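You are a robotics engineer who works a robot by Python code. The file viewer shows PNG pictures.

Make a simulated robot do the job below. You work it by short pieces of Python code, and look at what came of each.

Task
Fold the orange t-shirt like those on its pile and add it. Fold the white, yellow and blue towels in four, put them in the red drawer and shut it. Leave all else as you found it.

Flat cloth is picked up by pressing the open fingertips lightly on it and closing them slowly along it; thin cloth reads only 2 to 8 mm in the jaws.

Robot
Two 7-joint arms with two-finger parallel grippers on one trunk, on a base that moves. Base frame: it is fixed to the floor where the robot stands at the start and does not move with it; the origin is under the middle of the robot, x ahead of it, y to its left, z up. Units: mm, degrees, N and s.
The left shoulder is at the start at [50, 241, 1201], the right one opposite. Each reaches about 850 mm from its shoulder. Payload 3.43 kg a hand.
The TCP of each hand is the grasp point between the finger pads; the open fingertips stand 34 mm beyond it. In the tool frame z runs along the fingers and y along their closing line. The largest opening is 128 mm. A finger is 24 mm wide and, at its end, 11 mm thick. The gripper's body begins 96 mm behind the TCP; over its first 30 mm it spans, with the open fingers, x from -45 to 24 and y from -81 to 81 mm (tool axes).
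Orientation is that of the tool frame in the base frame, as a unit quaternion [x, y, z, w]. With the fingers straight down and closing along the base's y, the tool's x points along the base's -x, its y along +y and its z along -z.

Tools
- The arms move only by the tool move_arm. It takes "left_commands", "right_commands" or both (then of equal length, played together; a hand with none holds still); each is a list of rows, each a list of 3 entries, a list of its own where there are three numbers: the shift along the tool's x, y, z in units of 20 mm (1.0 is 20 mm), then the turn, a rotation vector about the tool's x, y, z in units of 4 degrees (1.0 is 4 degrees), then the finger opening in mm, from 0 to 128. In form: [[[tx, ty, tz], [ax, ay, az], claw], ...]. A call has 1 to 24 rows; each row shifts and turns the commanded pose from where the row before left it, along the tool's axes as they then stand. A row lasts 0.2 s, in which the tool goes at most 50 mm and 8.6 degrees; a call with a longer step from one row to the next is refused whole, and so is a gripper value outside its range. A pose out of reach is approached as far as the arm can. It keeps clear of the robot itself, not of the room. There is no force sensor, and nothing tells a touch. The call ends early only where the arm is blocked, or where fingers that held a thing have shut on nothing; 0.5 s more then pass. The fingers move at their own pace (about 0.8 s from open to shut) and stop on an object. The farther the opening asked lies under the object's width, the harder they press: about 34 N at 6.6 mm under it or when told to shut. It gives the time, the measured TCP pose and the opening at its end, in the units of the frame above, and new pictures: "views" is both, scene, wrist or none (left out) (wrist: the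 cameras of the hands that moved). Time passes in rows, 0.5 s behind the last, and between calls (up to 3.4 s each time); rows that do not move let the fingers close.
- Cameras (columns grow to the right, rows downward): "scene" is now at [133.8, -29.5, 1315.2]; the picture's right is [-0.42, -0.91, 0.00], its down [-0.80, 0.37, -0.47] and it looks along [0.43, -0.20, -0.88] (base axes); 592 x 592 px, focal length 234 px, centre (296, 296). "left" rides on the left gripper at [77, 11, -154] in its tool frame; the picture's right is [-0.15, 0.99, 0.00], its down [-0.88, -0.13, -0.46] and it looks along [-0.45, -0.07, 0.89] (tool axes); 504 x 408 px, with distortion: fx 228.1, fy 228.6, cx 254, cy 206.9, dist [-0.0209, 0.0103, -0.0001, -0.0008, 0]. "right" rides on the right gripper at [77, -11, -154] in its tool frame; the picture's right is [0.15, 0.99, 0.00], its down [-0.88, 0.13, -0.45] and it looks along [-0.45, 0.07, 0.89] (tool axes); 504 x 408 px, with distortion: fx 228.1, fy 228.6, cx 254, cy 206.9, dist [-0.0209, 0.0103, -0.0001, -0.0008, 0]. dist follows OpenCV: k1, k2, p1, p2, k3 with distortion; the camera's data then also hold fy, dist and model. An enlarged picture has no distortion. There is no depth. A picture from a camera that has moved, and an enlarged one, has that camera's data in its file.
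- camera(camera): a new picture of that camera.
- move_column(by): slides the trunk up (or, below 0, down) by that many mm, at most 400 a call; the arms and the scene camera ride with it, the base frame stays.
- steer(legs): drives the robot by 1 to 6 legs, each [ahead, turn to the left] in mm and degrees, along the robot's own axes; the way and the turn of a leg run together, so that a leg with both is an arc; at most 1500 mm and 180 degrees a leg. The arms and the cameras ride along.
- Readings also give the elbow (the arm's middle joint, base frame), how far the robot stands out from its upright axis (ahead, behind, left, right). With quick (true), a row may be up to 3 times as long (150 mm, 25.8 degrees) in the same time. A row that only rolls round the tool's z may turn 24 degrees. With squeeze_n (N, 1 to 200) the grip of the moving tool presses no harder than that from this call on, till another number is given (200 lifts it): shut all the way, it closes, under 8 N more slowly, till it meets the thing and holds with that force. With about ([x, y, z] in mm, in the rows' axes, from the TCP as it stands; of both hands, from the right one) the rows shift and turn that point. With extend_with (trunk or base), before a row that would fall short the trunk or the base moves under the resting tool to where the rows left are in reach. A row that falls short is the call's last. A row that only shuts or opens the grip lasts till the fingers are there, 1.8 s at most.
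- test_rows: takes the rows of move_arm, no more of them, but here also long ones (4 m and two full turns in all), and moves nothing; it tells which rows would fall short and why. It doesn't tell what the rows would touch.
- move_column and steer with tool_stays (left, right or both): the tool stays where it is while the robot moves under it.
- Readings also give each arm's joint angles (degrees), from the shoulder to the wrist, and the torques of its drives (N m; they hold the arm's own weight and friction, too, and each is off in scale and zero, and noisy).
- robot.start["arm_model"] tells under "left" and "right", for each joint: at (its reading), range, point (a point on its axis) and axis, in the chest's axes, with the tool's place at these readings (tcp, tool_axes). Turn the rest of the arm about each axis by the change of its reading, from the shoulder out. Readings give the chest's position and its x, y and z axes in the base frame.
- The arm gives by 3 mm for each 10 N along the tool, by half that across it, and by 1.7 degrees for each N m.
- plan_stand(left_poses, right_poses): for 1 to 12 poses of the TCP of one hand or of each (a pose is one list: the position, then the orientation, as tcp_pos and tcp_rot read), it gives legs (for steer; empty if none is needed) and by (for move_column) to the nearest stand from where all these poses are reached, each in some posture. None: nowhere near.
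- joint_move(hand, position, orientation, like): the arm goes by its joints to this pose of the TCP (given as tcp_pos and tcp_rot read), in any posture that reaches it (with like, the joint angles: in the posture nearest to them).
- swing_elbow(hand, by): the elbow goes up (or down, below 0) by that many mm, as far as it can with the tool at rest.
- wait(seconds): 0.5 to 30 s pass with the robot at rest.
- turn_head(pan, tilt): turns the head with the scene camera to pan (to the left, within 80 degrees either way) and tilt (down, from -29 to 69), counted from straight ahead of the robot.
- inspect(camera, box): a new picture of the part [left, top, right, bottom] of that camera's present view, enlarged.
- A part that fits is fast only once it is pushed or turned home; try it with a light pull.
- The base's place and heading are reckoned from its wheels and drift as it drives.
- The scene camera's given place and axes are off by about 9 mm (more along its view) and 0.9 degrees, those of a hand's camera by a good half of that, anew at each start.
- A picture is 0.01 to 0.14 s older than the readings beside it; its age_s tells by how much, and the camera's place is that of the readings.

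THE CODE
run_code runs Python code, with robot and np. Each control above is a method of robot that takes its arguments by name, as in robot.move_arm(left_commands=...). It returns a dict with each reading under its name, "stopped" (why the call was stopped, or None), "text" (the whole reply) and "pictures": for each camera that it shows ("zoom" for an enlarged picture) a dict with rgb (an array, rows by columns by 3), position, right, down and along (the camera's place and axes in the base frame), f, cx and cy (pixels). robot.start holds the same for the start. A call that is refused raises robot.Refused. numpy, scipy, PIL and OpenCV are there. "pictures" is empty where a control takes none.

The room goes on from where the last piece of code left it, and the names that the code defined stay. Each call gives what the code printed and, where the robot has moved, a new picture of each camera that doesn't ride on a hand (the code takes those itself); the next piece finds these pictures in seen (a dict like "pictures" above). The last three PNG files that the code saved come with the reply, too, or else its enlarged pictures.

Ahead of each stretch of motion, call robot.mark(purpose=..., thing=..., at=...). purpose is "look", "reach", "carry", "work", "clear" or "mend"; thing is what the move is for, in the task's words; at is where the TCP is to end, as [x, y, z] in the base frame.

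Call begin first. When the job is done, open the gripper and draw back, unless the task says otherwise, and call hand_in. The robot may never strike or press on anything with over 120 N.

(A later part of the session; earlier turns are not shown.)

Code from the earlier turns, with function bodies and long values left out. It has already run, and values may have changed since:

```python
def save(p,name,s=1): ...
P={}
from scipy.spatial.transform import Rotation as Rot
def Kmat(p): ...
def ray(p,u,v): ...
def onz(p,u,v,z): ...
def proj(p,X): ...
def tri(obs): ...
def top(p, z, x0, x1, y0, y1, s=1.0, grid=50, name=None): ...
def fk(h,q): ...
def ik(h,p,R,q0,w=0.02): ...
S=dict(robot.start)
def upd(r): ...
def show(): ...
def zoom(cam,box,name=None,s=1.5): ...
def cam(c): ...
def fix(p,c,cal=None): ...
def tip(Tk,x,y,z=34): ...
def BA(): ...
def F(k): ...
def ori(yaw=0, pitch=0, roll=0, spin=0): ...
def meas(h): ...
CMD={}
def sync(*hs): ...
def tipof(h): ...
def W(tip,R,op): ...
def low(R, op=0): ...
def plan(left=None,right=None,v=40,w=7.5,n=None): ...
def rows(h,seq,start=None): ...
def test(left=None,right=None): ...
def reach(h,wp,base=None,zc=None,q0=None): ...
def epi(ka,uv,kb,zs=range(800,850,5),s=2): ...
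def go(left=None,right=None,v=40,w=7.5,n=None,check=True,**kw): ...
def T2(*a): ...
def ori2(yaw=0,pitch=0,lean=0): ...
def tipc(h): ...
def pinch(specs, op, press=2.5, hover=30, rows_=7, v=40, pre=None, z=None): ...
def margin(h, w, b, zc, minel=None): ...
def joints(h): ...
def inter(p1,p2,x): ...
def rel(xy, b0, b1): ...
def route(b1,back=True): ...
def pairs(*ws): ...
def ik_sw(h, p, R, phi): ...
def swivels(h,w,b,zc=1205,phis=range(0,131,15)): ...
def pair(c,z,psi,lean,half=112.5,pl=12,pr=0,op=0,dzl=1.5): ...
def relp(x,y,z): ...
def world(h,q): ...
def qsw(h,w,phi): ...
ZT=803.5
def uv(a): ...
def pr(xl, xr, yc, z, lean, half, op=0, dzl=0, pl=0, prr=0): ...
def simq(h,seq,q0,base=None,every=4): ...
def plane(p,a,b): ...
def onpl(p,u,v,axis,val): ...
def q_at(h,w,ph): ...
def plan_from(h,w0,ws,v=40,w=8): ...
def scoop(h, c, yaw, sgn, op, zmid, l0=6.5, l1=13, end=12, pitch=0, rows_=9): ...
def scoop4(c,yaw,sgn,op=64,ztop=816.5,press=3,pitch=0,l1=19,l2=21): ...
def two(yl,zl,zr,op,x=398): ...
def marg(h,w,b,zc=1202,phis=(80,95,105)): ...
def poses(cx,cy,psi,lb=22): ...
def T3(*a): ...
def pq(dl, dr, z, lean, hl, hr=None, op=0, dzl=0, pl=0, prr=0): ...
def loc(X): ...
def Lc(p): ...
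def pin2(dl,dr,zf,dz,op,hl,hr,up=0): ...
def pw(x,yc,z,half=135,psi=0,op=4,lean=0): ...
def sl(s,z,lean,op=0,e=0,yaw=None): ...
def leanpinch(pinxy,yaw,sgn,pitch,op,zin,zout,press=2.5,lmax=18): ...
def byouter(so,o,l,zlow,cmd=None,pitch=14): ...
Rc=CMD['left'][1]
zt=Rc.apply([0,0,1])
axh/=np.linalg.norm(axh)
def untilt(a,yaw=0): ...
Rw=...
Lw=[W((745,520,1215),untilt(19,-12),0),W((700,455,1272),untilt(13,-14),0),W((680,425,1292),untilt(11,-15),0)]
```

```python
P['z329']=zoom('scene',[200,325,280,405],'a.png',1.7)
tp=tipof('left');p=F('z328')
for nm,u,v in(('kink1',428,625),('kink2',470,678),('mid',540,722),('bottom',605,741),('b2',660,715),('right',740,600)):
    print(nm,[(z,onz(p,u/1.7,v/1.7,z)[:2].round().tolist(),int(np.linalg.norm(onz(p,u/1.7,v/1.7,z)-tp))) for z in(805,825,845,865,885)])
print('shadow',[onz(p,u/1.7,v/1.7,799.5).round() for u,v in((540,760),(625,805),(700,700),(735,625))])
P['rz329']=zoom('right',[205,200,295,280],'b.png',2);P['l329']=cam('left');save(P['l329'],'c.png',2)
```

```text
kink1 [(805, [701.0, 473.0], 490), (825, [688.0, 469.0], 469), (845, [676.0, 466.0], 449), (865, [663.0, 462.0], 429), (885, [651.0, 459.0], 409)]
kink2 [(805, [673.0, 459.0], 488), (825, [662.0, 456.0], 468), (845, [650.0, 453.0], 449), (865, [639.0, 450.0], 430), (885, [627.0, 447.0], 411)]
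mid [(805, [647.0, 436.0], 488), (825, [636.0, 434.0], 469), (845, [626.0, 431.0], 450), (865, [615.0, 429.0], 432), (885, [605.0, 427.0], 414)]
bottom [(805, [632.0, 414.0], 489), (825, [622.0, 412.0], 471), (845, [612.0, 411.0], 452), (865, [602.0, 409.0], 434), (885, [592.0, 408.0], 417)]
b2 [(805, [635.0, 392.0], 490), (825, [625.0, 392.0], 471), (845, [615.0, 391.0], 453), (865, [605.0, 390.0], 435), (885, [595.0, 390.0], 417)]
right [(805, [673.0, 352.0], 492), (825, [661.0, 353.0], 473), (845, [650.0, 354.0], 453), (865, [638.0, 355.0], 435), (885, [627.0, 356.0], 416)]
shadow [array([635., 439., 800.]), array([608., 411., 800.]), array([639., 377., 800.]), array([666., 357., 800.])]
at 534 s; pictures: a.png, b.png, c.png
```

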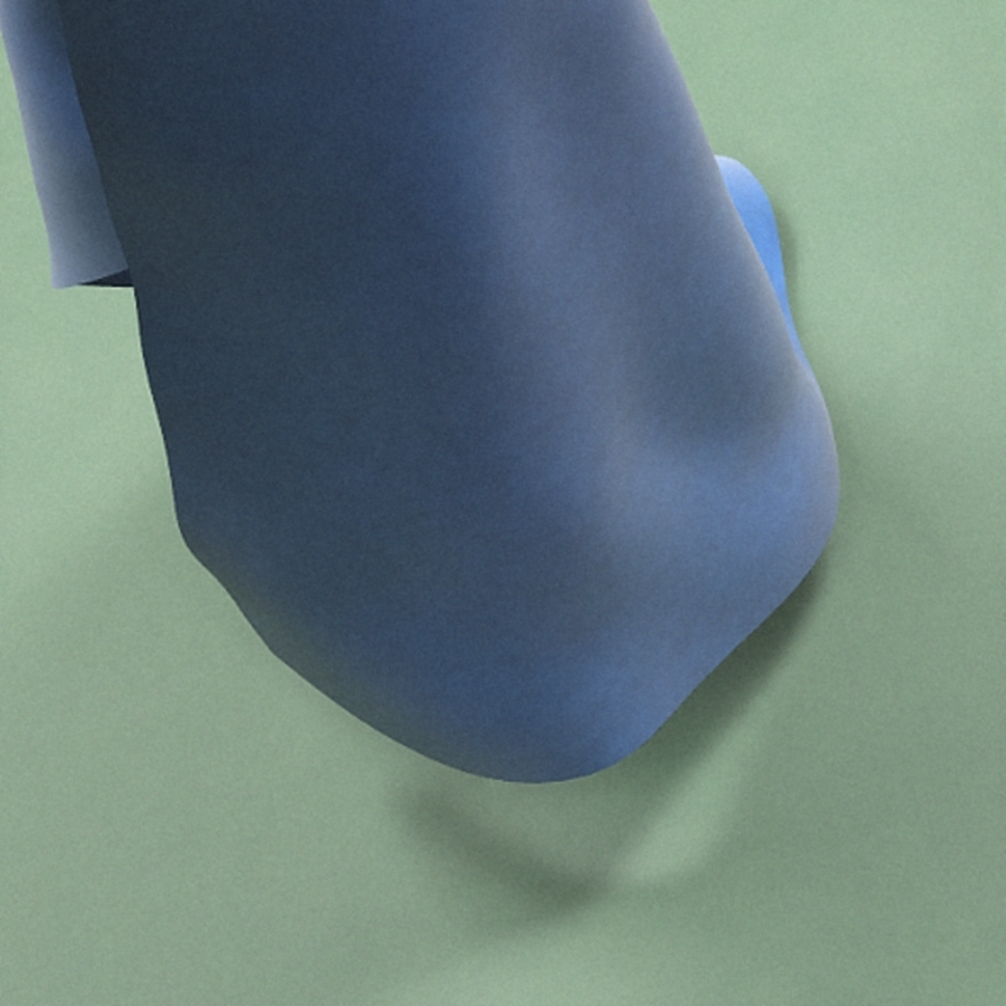

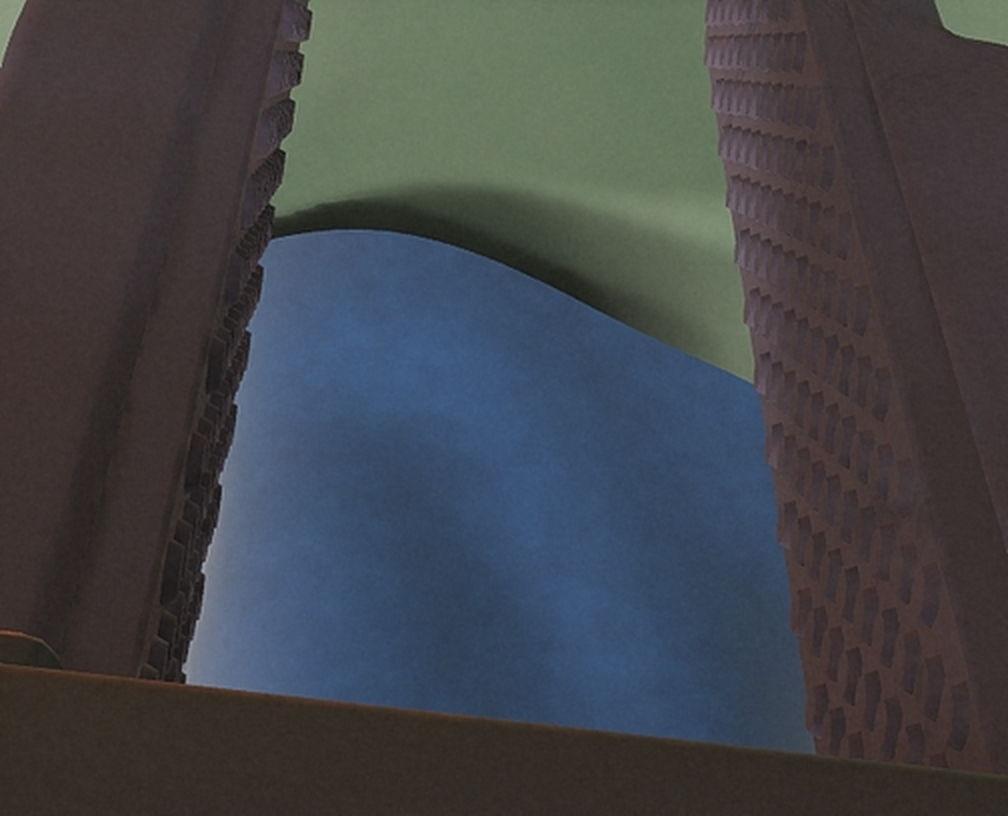

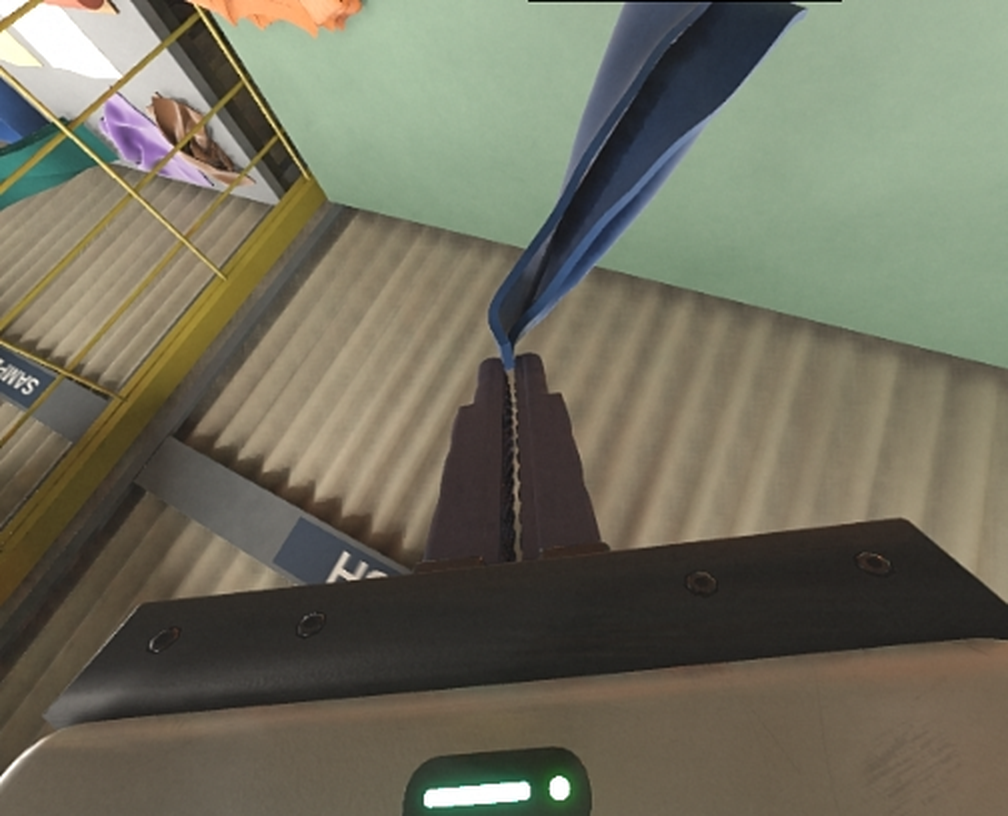

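```python
Re=ori2(-112,-2,55);Rn=CMD['left'][1]
rv=(Rn.inv()*Re).as_rotvec();print(np.degrees(rv))
Lw=[W((688,400,1345),Rn*Rot.from_rotvec(rv*.25),0),W((690,385,1368),Rn*Rot.from_rotvec(rv*.6),0),W((688,375,1368),Re,0)]
robot.mark(purpose='mend',thing='blue towel, tucked corner',at=[float(a) for a in Lw[-1][0]])
go(Lw,v=20,w=8.4)
P['s330']=cam('scene');P['z330']=zoom('scene',[170,250,320,400],'a.png',1.7);P['l330']=cam('left');save(P['l330'],'b.png',2);P['r330']=cam('right');save(P['r330'],'c.png',2)
```

```text
[-16.7  -0.7 125.1]
left tip [ 688.8  375.5 1368.1] err [0.9 0.6 0.1] ang 0.2 open 2.9 elb [553.0, 718.0, 1407.0] q [135.5, 30.3, -76.3, 105.0, 84.7, -99.5, -18.7]
at 539 s; pictures: scene, a.png, b.png, c.png
```

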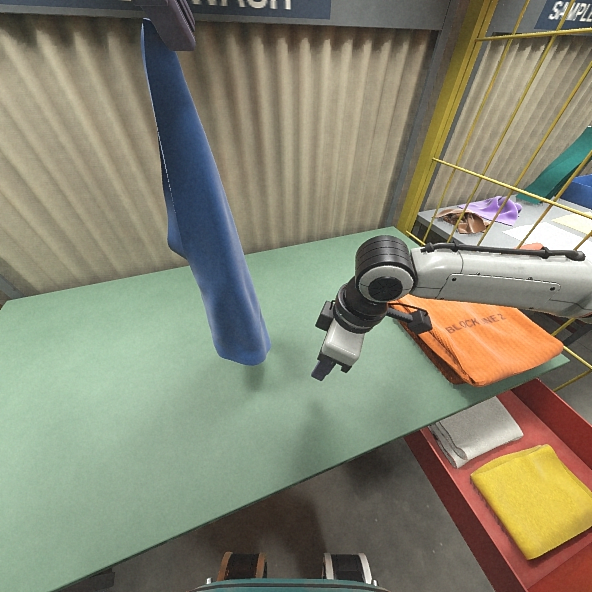

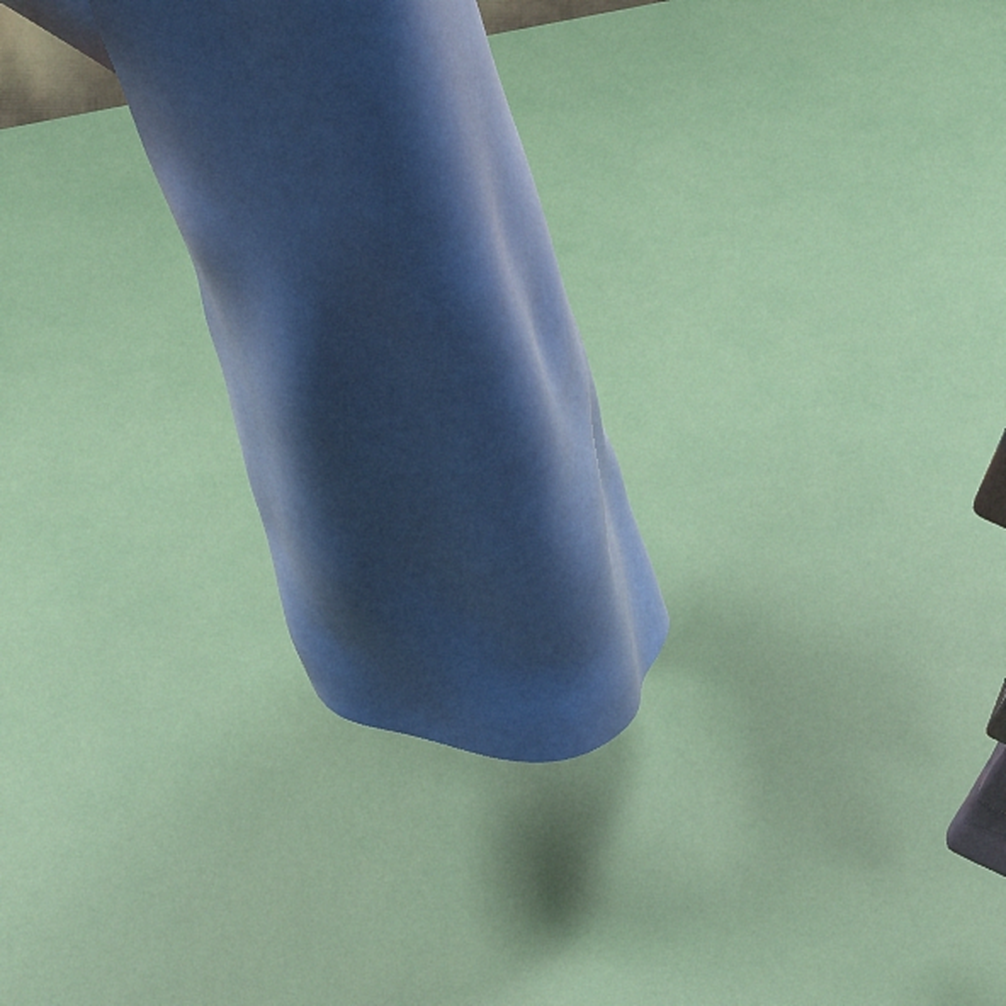

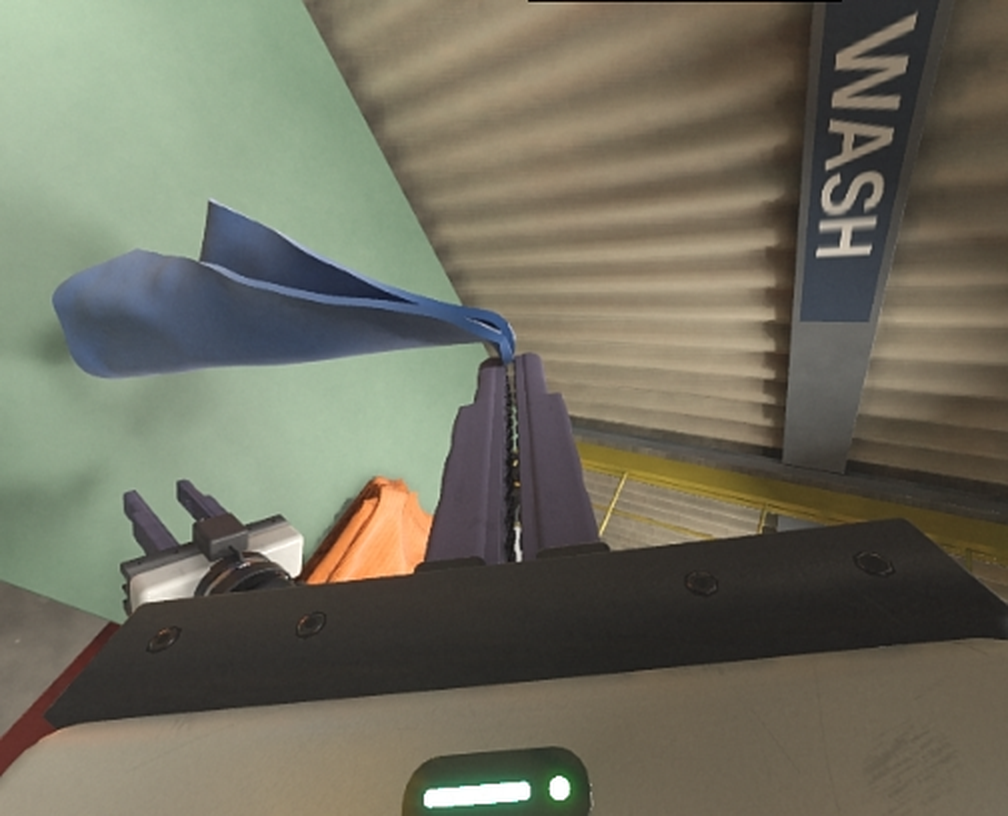

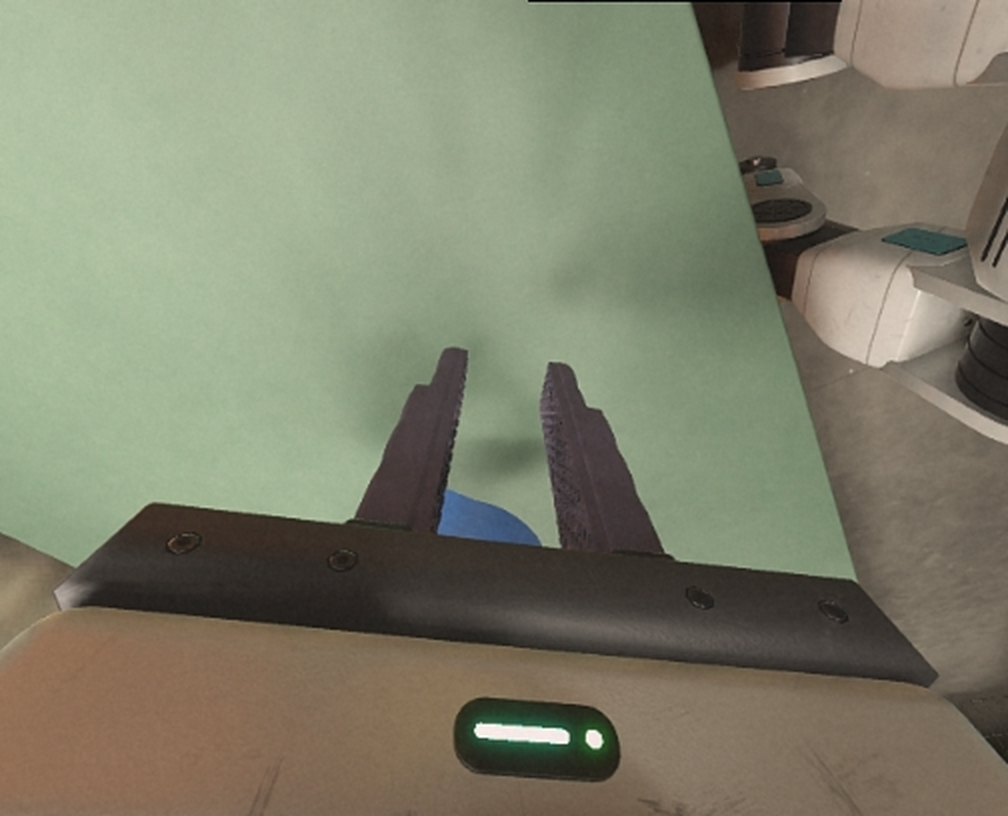

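```python
Lw=[W((693,408,1318),ori2(-112,-3,50),0),W((710,490,1235),ori2(-112,-4,41),0),W((738,600,1135),ori2(-112,-4,31),0)]
robot.mark(purpose='work',thing='blue towel, lay out its lower end',at=[float(a) for a in Lw[-1][0]])
go(Lw,v=[16,22,21],w=7)
P['s331']=cam('scene');P['l331']=cam('left');P['r331']=cam('right')
P['z331']=zoom('scene',[110,250,320,460],'a.png',1.7);save(P['l331'],'b.png',2);save(P['r331'],'c.png',2)
```

```text
left tip [ 738.5  600.2 1135. ] err [0.7 0.4 0. ] ang 0.4 open 2.9 elb [506.0, 896.0, 1251.0] q [115.1, 74.6, -83.3, 124.4, 88.2, -93.1, -43.4]
at 544 s; pictures: scene, a.png, b.png, c.png
```

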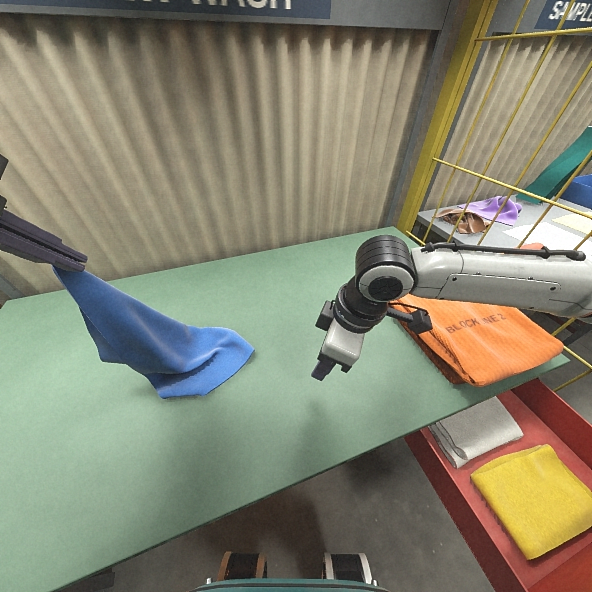

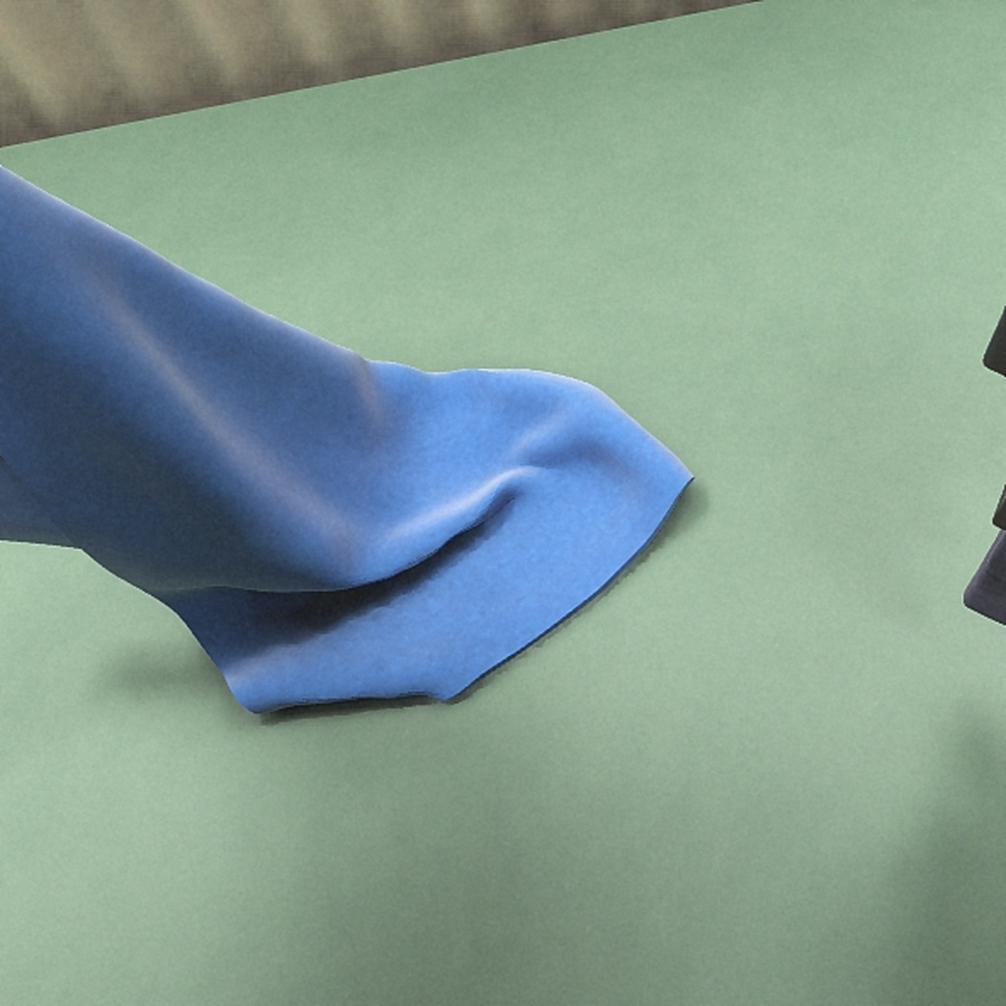

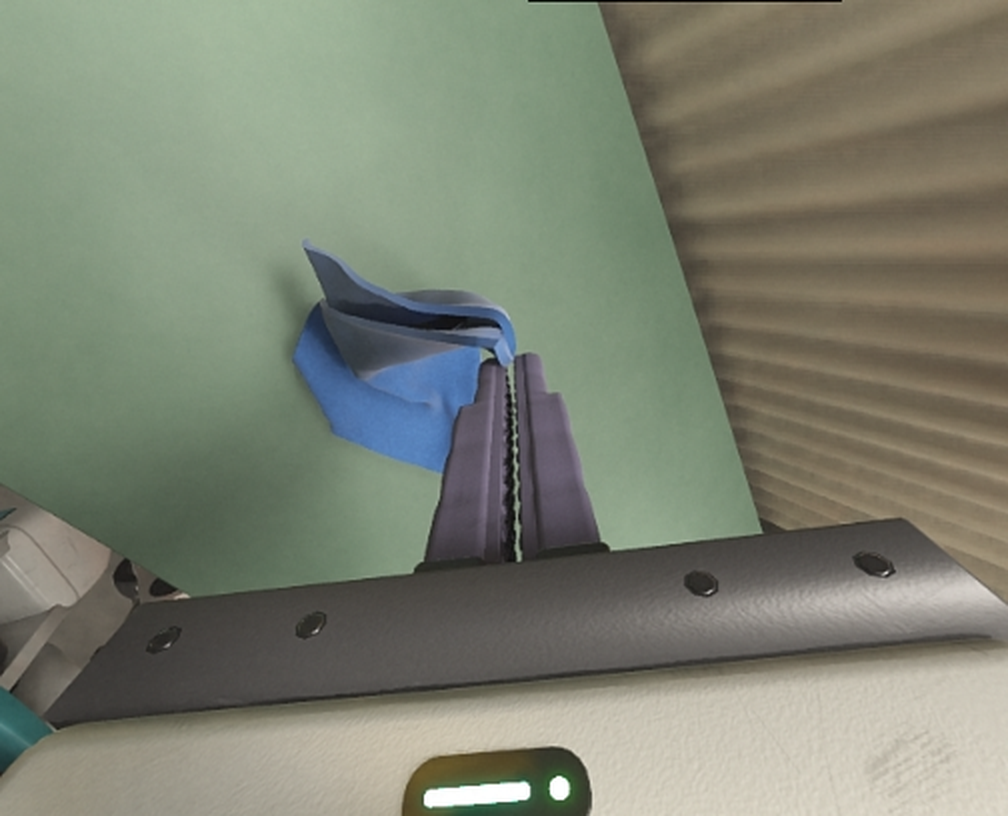

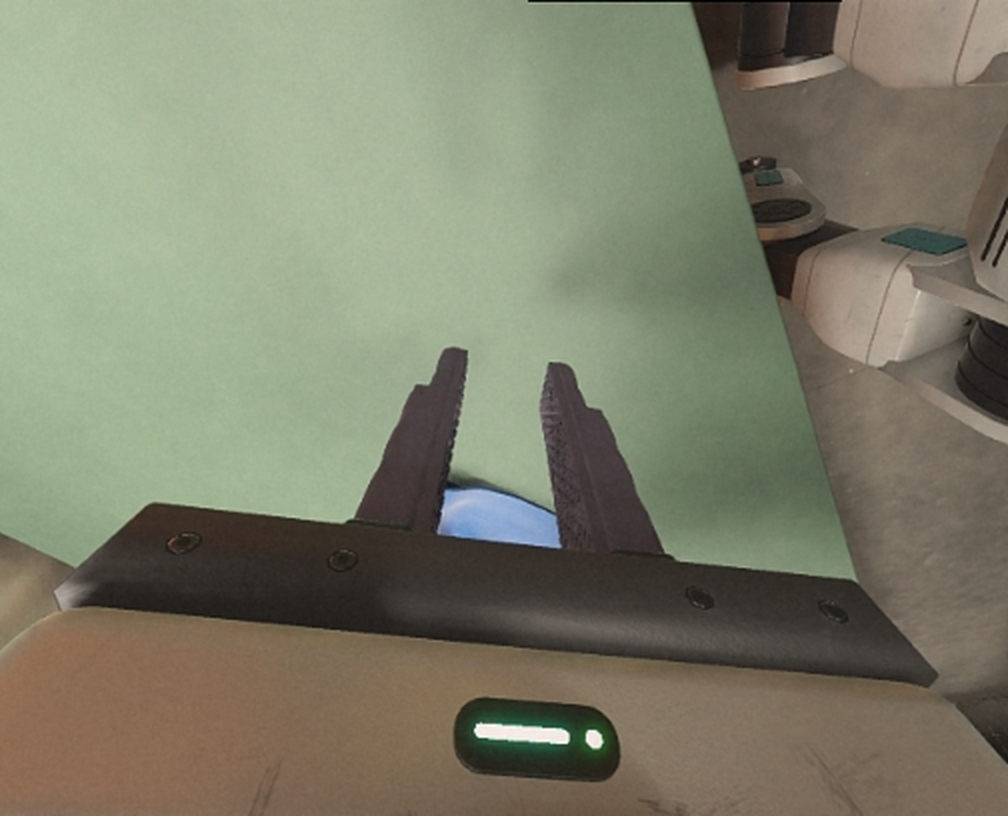

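```python
P['z332']=zoom('scene',[150,305,265,420],'a.png',1.7)
top(F('z332'),804,600,860,340,620,3.5,25,'b.png');
for u,v in((258,712),(447,700),(520,652),(610,580),(693,478),(590,385)): print(onz(F('z331'),u/1.7,v/1.7,805).round())
print(T3(('z331',447,700,1.7),('l331',332,432,2)),T3(('z331',258,712,1.7),('l331',293,356,2)))
for pit in(5,12,20):
    swivels('right',W((690,460,803),ori2(38,pit,0),38),[203.5,433.3,-18.3],1202,(75,90,105))
```

```text
[665. 597. 805.]
[643. 511. 805.]
[656. 475. 805.]
[681. 428. 805.]
[728. 375. 805.]
[811. 421. 805.]
(array([643., 510., 806.]), [0.6, 0.6]) (array([665., 597., 805.]), [0.1, 0.1])
   75 [ 71 -21 -88  48  70 -79  13] margin 2 (j2) elb [ 469.  226. 1109.]
   90 [  77  -21 -100   48   83  -73   15] margin 1 (j2) elb [ 476.  226. 1136.]
   105 [  83  -23 -111   48   97  -67   15] margin 0 (j2) elb [ 480.  232. 1162.]
   75 [ 70 -13 -89  62  66 -74  20] margin 10 (j2) elb [ 468.  185. 1098.]
   90 [  77  -13 -100   62   78  -67   22] margin 9 (j2) elb [ 478.  185. 1133.]
   105 [  85  -16 -111   62   90  -59   23] margin 7 (j2) elb [ 484.  193. 1168.]
   75 [ 68  -6 -90  74  60 -68  26] margin 17 (j2) elb [ 461.  148. 1086.]
   90 [  77   -7 -101   74   70  -59   30] margin 16 (j2) elb [ 474.  148. 1128.]
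   105 [  85   -9 -112   74   80  -51   33] margin 13 (j2) elb [ 483.  159. 1169.]
at 545 s; pictures: a.png, b.png
```

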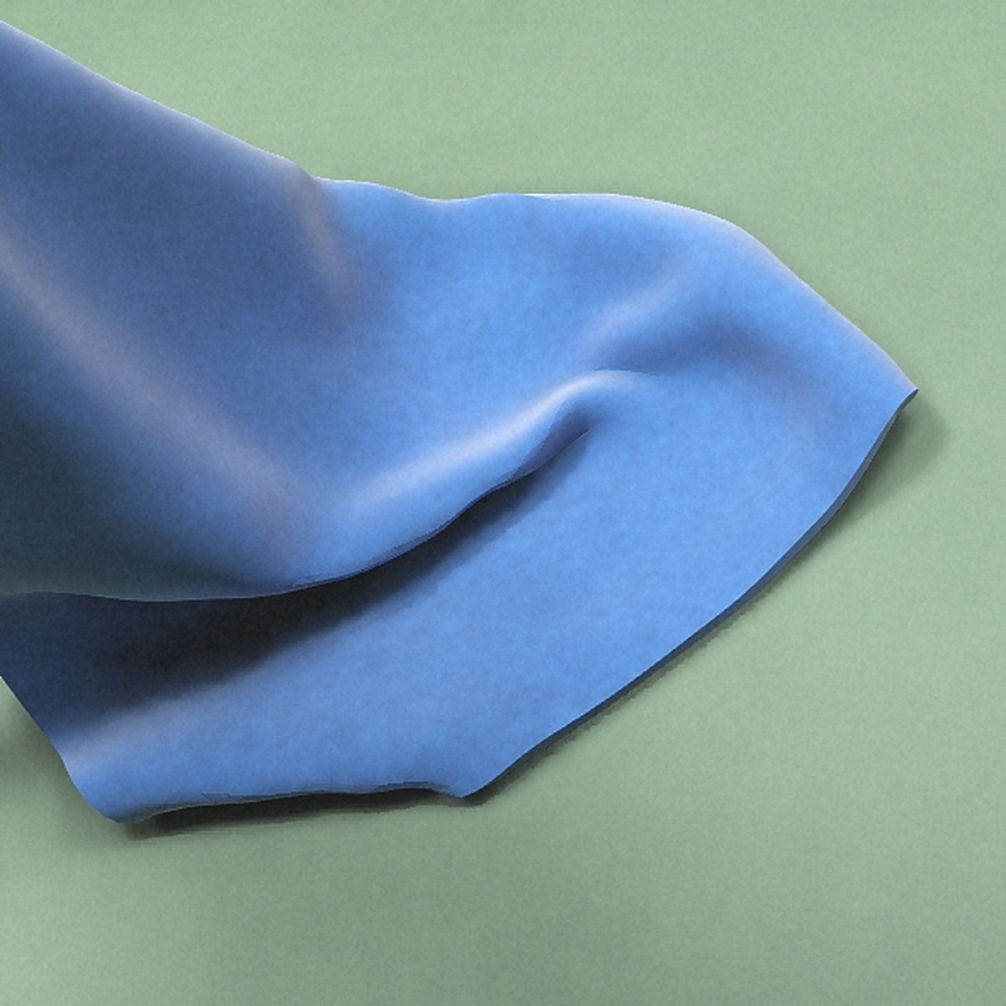

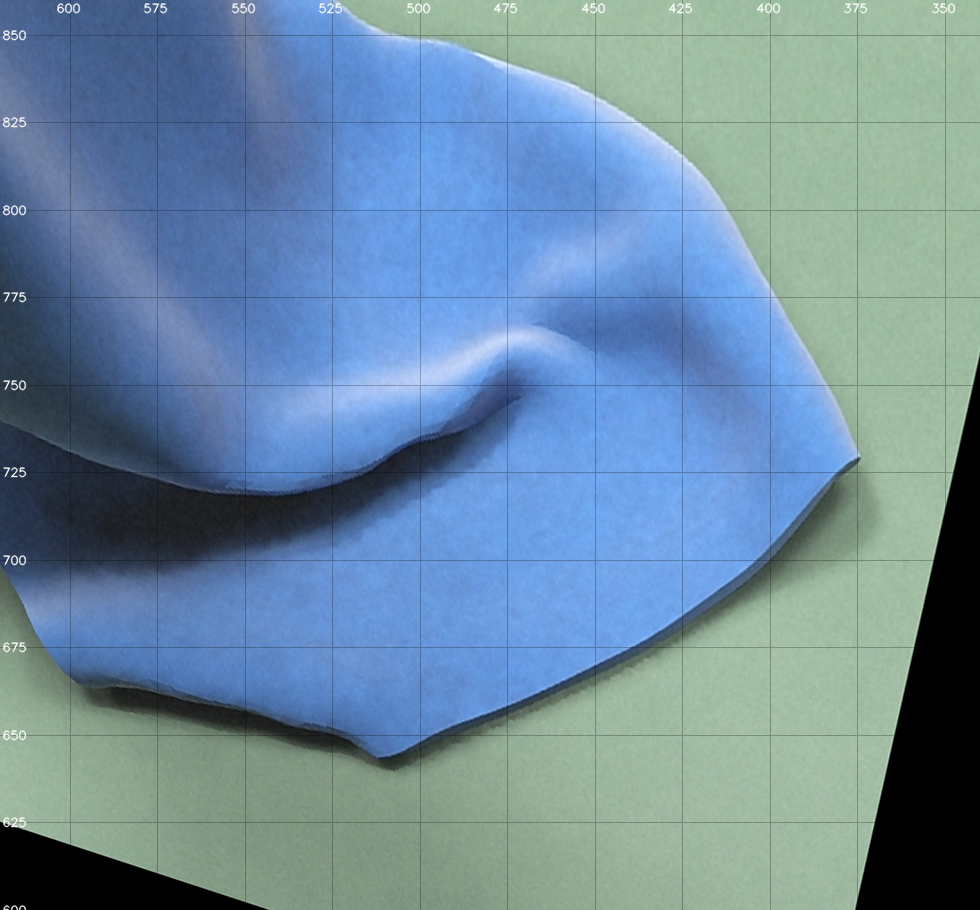

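```python
Q=np.array([670,449.]);RQ=ori2(25,17,0);c=Q+26*uv(25)
A,B,vs,ns=pinch({'right':(c,RQ,np.zeros(2),ZT)},50,press=3,hover=24)
Rw=[W((625,360,885),ori2(37,16,0),44),W((*(c-8*uv(25)),845),RQ,50)]
seq=plan(None,Rw+A['right'],40,8)['right'];print(robot.test_rows(right_commands=rows('right',seq))['text'])
robot.mark(purpose='reach',thing='blue towel, middle of a short edge',at=[float(a) for a in A['right'][-1][0]])
go(None,Rw,v=[34,26],w=7)
P['r333']=cam('right');save(P['r333'],'a.png',2);top(F('r333'),804,620,780,360,560,4.5,25,'b.png');
```

```text
every row is in reach
right tip [685.5 457.2 844.4] err [-0.9  0.6 -0.6] ang 0.2 open 50.8 elb [477.0, 158.0, 1137.0] q [77.3, -8.6, -94.7, 75.2, 66.6, -71.7, 44.0]
at 548 s; pictures: scene, a.png, b.png
```

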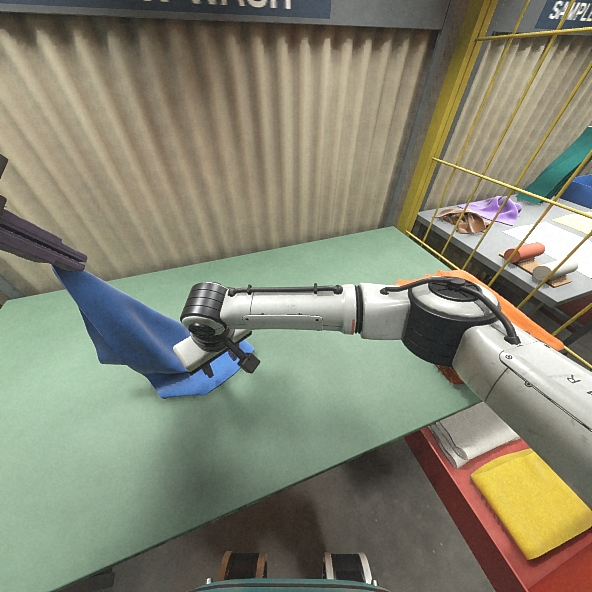

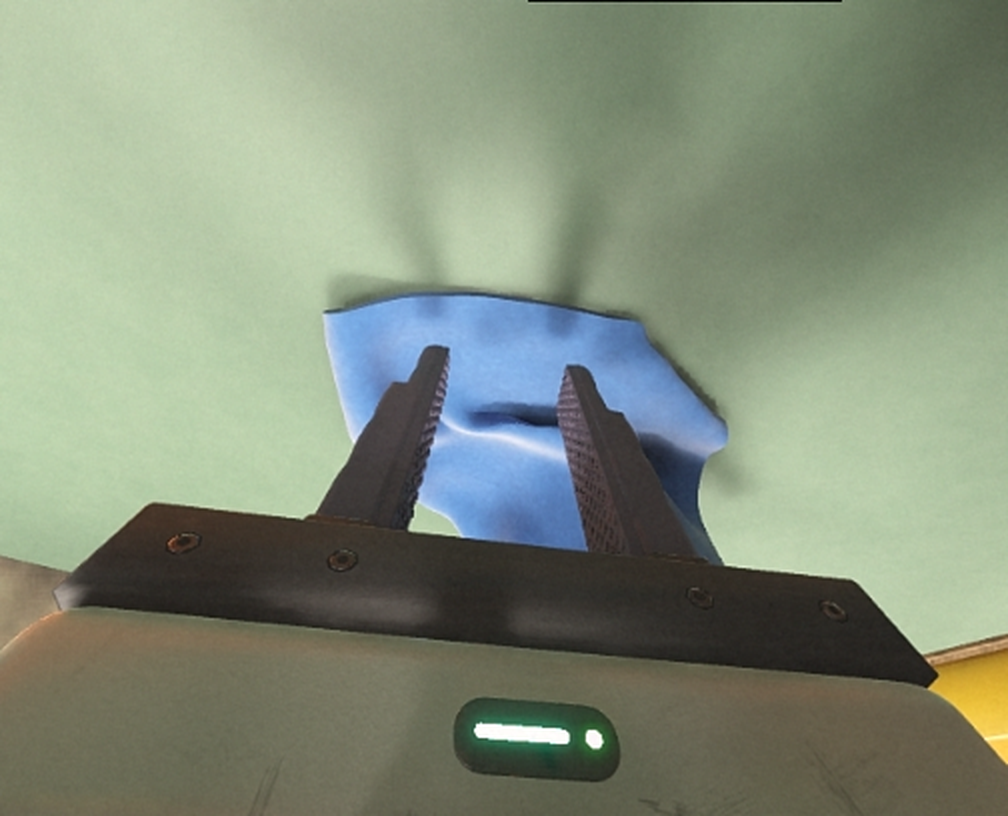

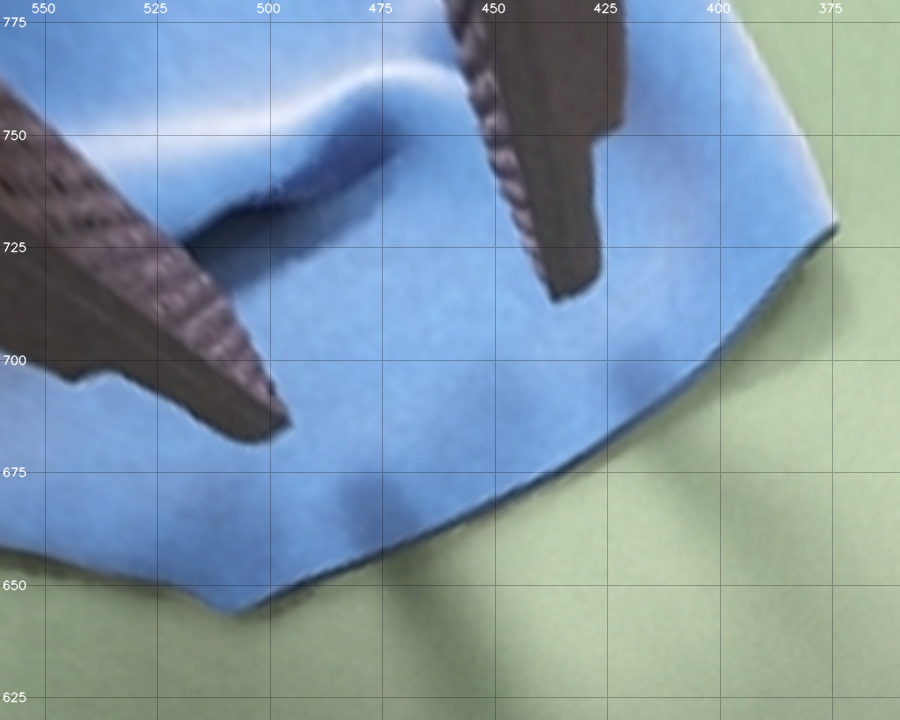

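```python
Q=np.array([669.5,450.5]);RQ=ori2(25,15,0);c=Q+27*uv(25)
A,B,vs,ns=pinch({'right':(c,RQ,np.zeros(2),ZT)},50,press=3,hover=20,rows_=8)
go(**A,v=vs);go(**B,n=ns)
t=tipc('right')
if S['right_opening']>1.5: go(None,[W(t+[-6,-12,40],ori2(28,14,0),0)],v=20)
P['r334']=cam('right');save(P['r334'],'a.png',2);P['lz334']=zoom('left',[130,110,280,250],'b.png',2)
print(S['left_opening'])
```

```text
right tip [693.7 462.8 806.3] err [-0.4  0.9  2.7] ang 0.3 open 47.2 elb [473.0, 182.0, 1117.0] q [73.2, -12.7, -96.2, 65.5, 66.4, -69.2, 39.0]
right tip [694.  463.1 806.2] err [0.1 1.2 2.7] ang 0.2 open 6.5 elb [473.0, 183.0, 1117.0] q [73.1, -12.9, -95.9, 65.0, 66.5, -69.5, 38.9]
right tip [686.9 450.3 842.6] err [-1.   0.5 -1. ] ang 0.2 open 5.8 elb [477.0, 163.0, 1134.0] q [76.6, -9.5, -92.8, 70.9, 69.6, -74.0, 36.3]
2.9
at 560 s; pictures: scene, a.png, b.png
```

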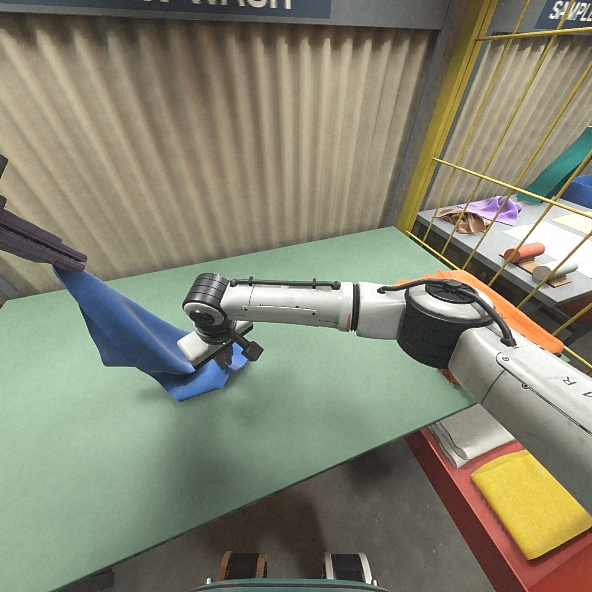

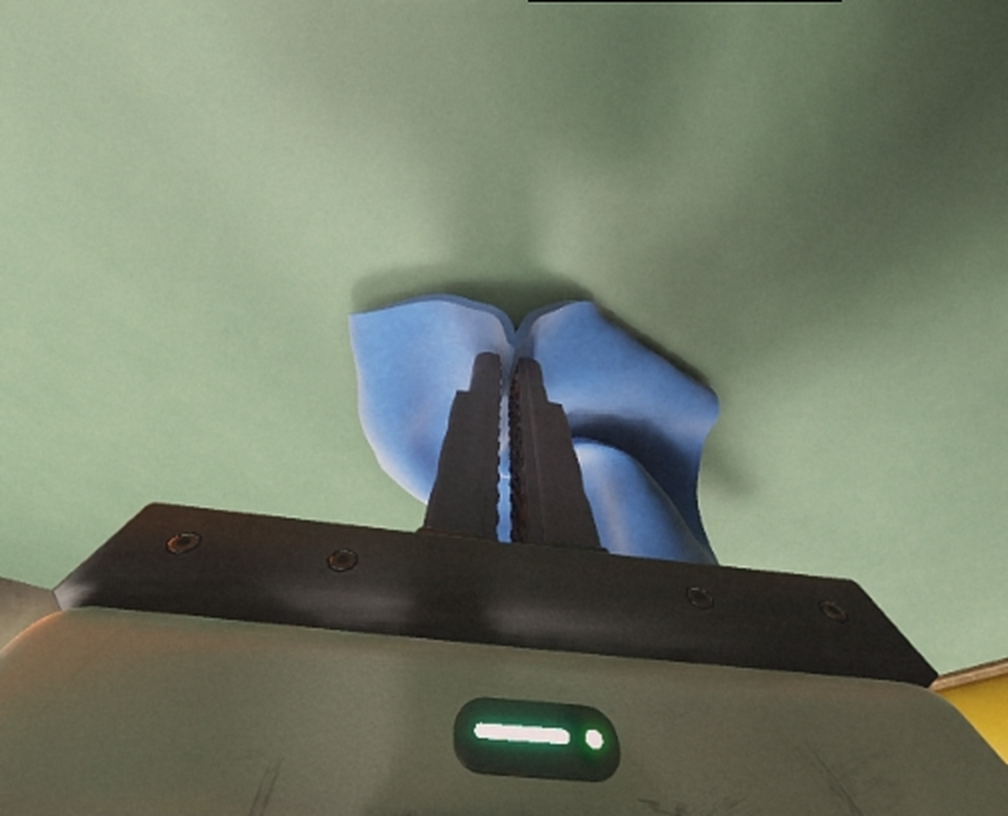

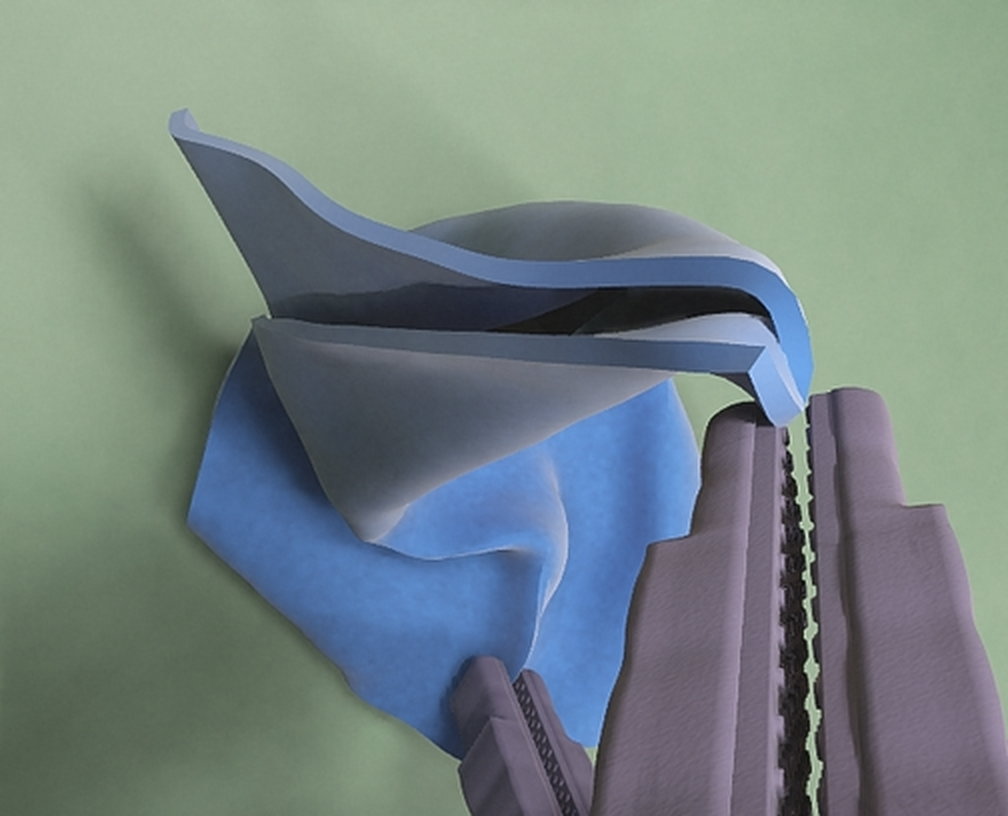

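```python
Lw=[W((755,612,1135),ori2(-110,-2,28),0),W((778,630,1125),ori2(-108,0,22),0),W((795,645,1105),ori2(-106,0,16),0)]
Rw=[W((672,395,915),ori2(42,12,0),0),W((665,325,985),ori2(58,8,-3),0),W((668,278,1020),ori2(70,6,-6),0)]
print([np.linalg.norm((a[0]+a[1].apply([0,0,34]))-(b[0]+b[1].apply([0,0,34]))).round() for a,b in zip(Lw,Rw)])
robot.mark(purpose='work',thing='blue towel, spread it',at=[float(a) for a in Rw[-1][0]])
go(Lw,Rw,v=[24,24,16],w=7)
P['s335']=cam('scene');P['l335']=cam('left');P['r335']=cam('right')
P['z335']=zoom('scene',[50,200,350,500],'a.png',1.7);save(P['l335'],'b.png',2);save(P['r335'],'c.png',2)
```

```text
[np.float64(320.0), np.float64(354.0), np.float64(398.0)]
left tip [ 795.2  645.5 1104.3] err [ 0.1  0.6 -0.7] ang 0.2 open 2.9 elb [534.0, 873.0, 1255.0] q [111.4, 68.2, -87.7, 99.0, 92.5, -97.1, -56.7]
right tip [ 667.5  279.1 1020. ] err [-0.6  1.3 -0. ] ang 0.5 open 5.8 elb [443.0, 34.0, 1235.0] q [95.0, 15.1, -81.8, 87.3, 90.1, -92.5, -16.5]
at 563 s; pictures: scene, a.png, b.png, c.png
```

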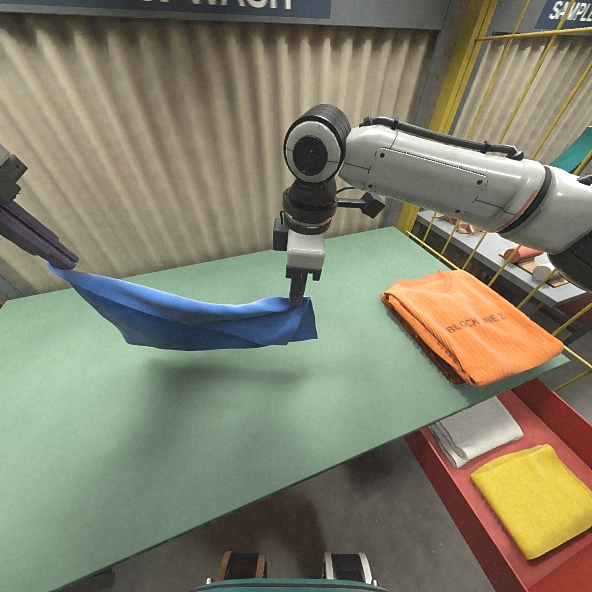

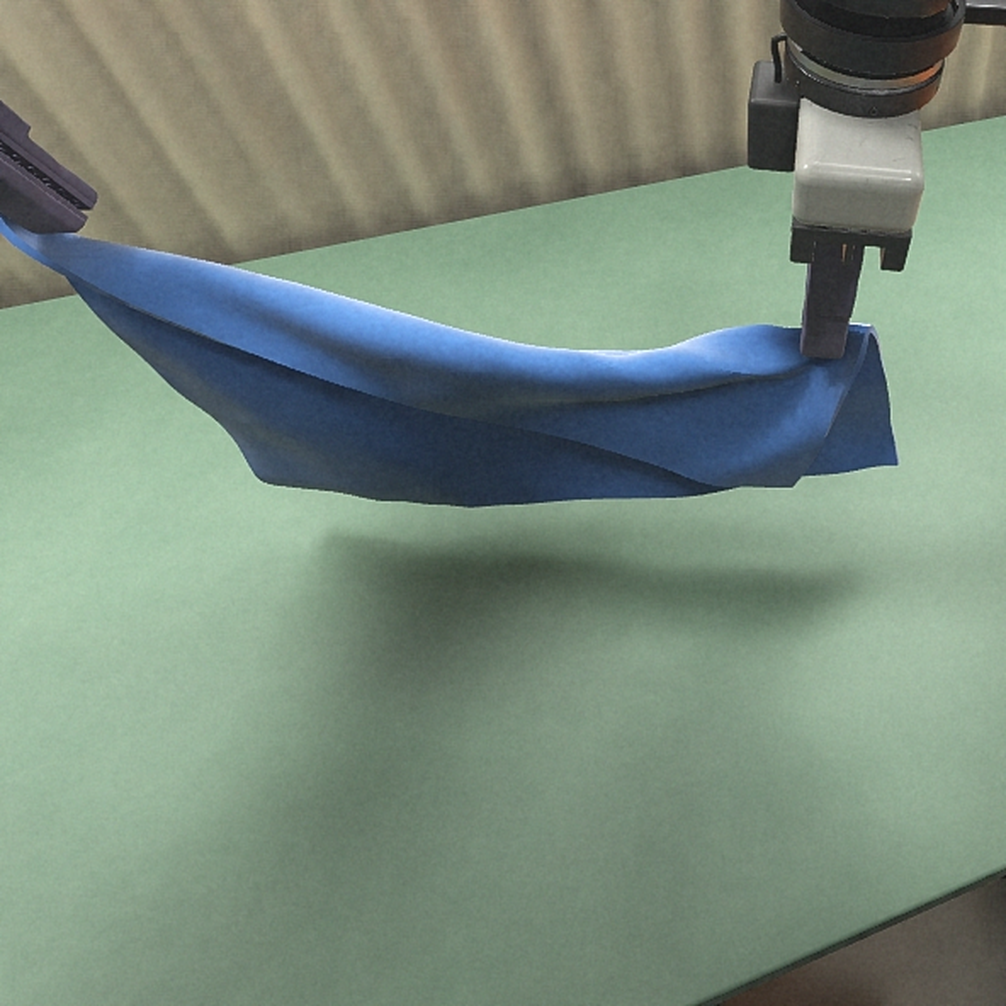

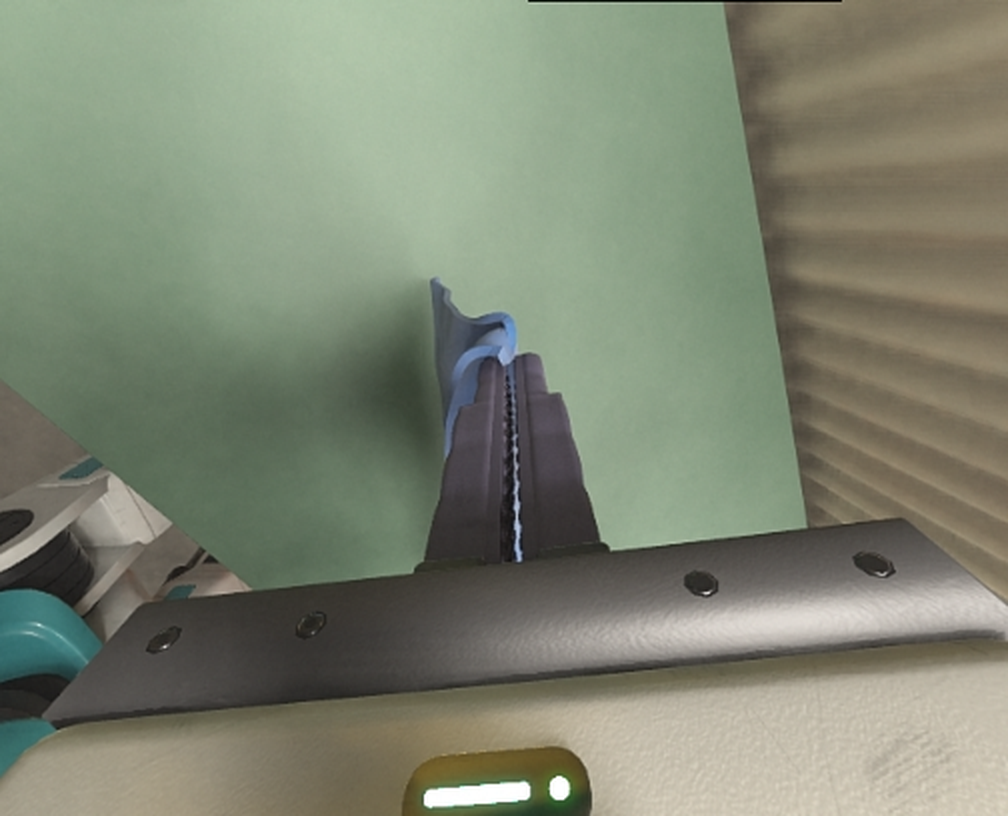

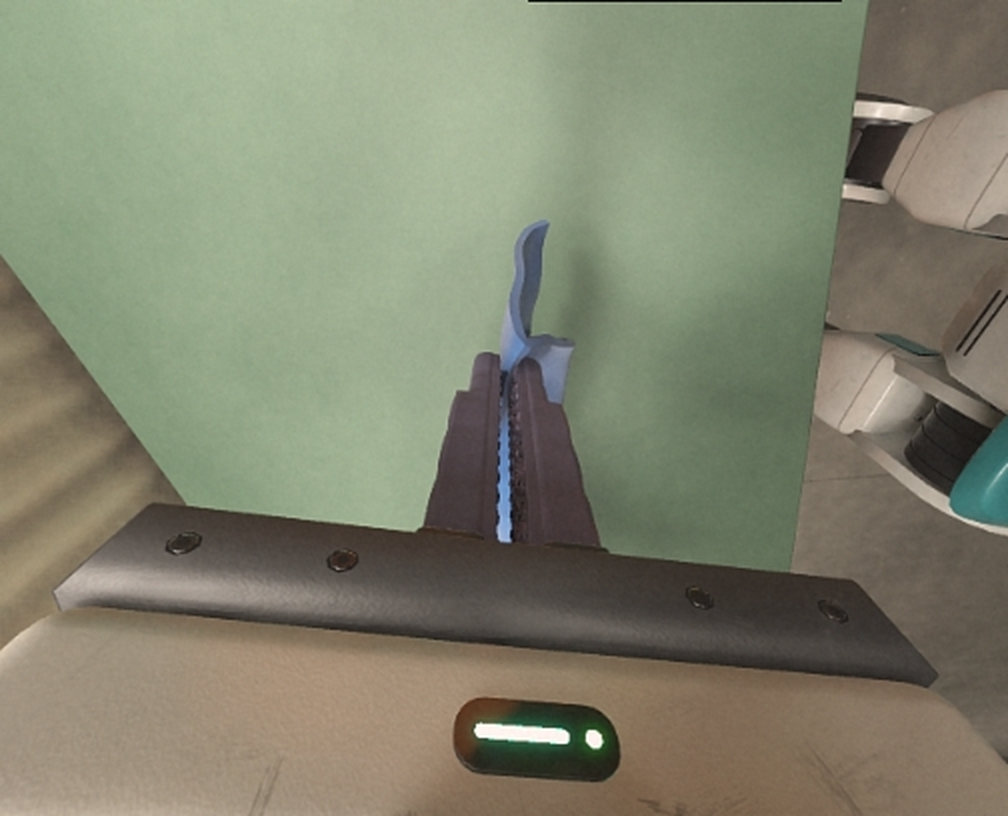

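```python
P['z336']=zoom('scene',[245,280,330,365],'a.png',1.7)
P['rz336']=zoom('right',[215,100,325,215],'b.png',2)
P['z337']=zoom('scene',[30,230,200,400],'c.png',1.7)
```

```text
at 565 s; pictures: a.png, b.png, c.png
```

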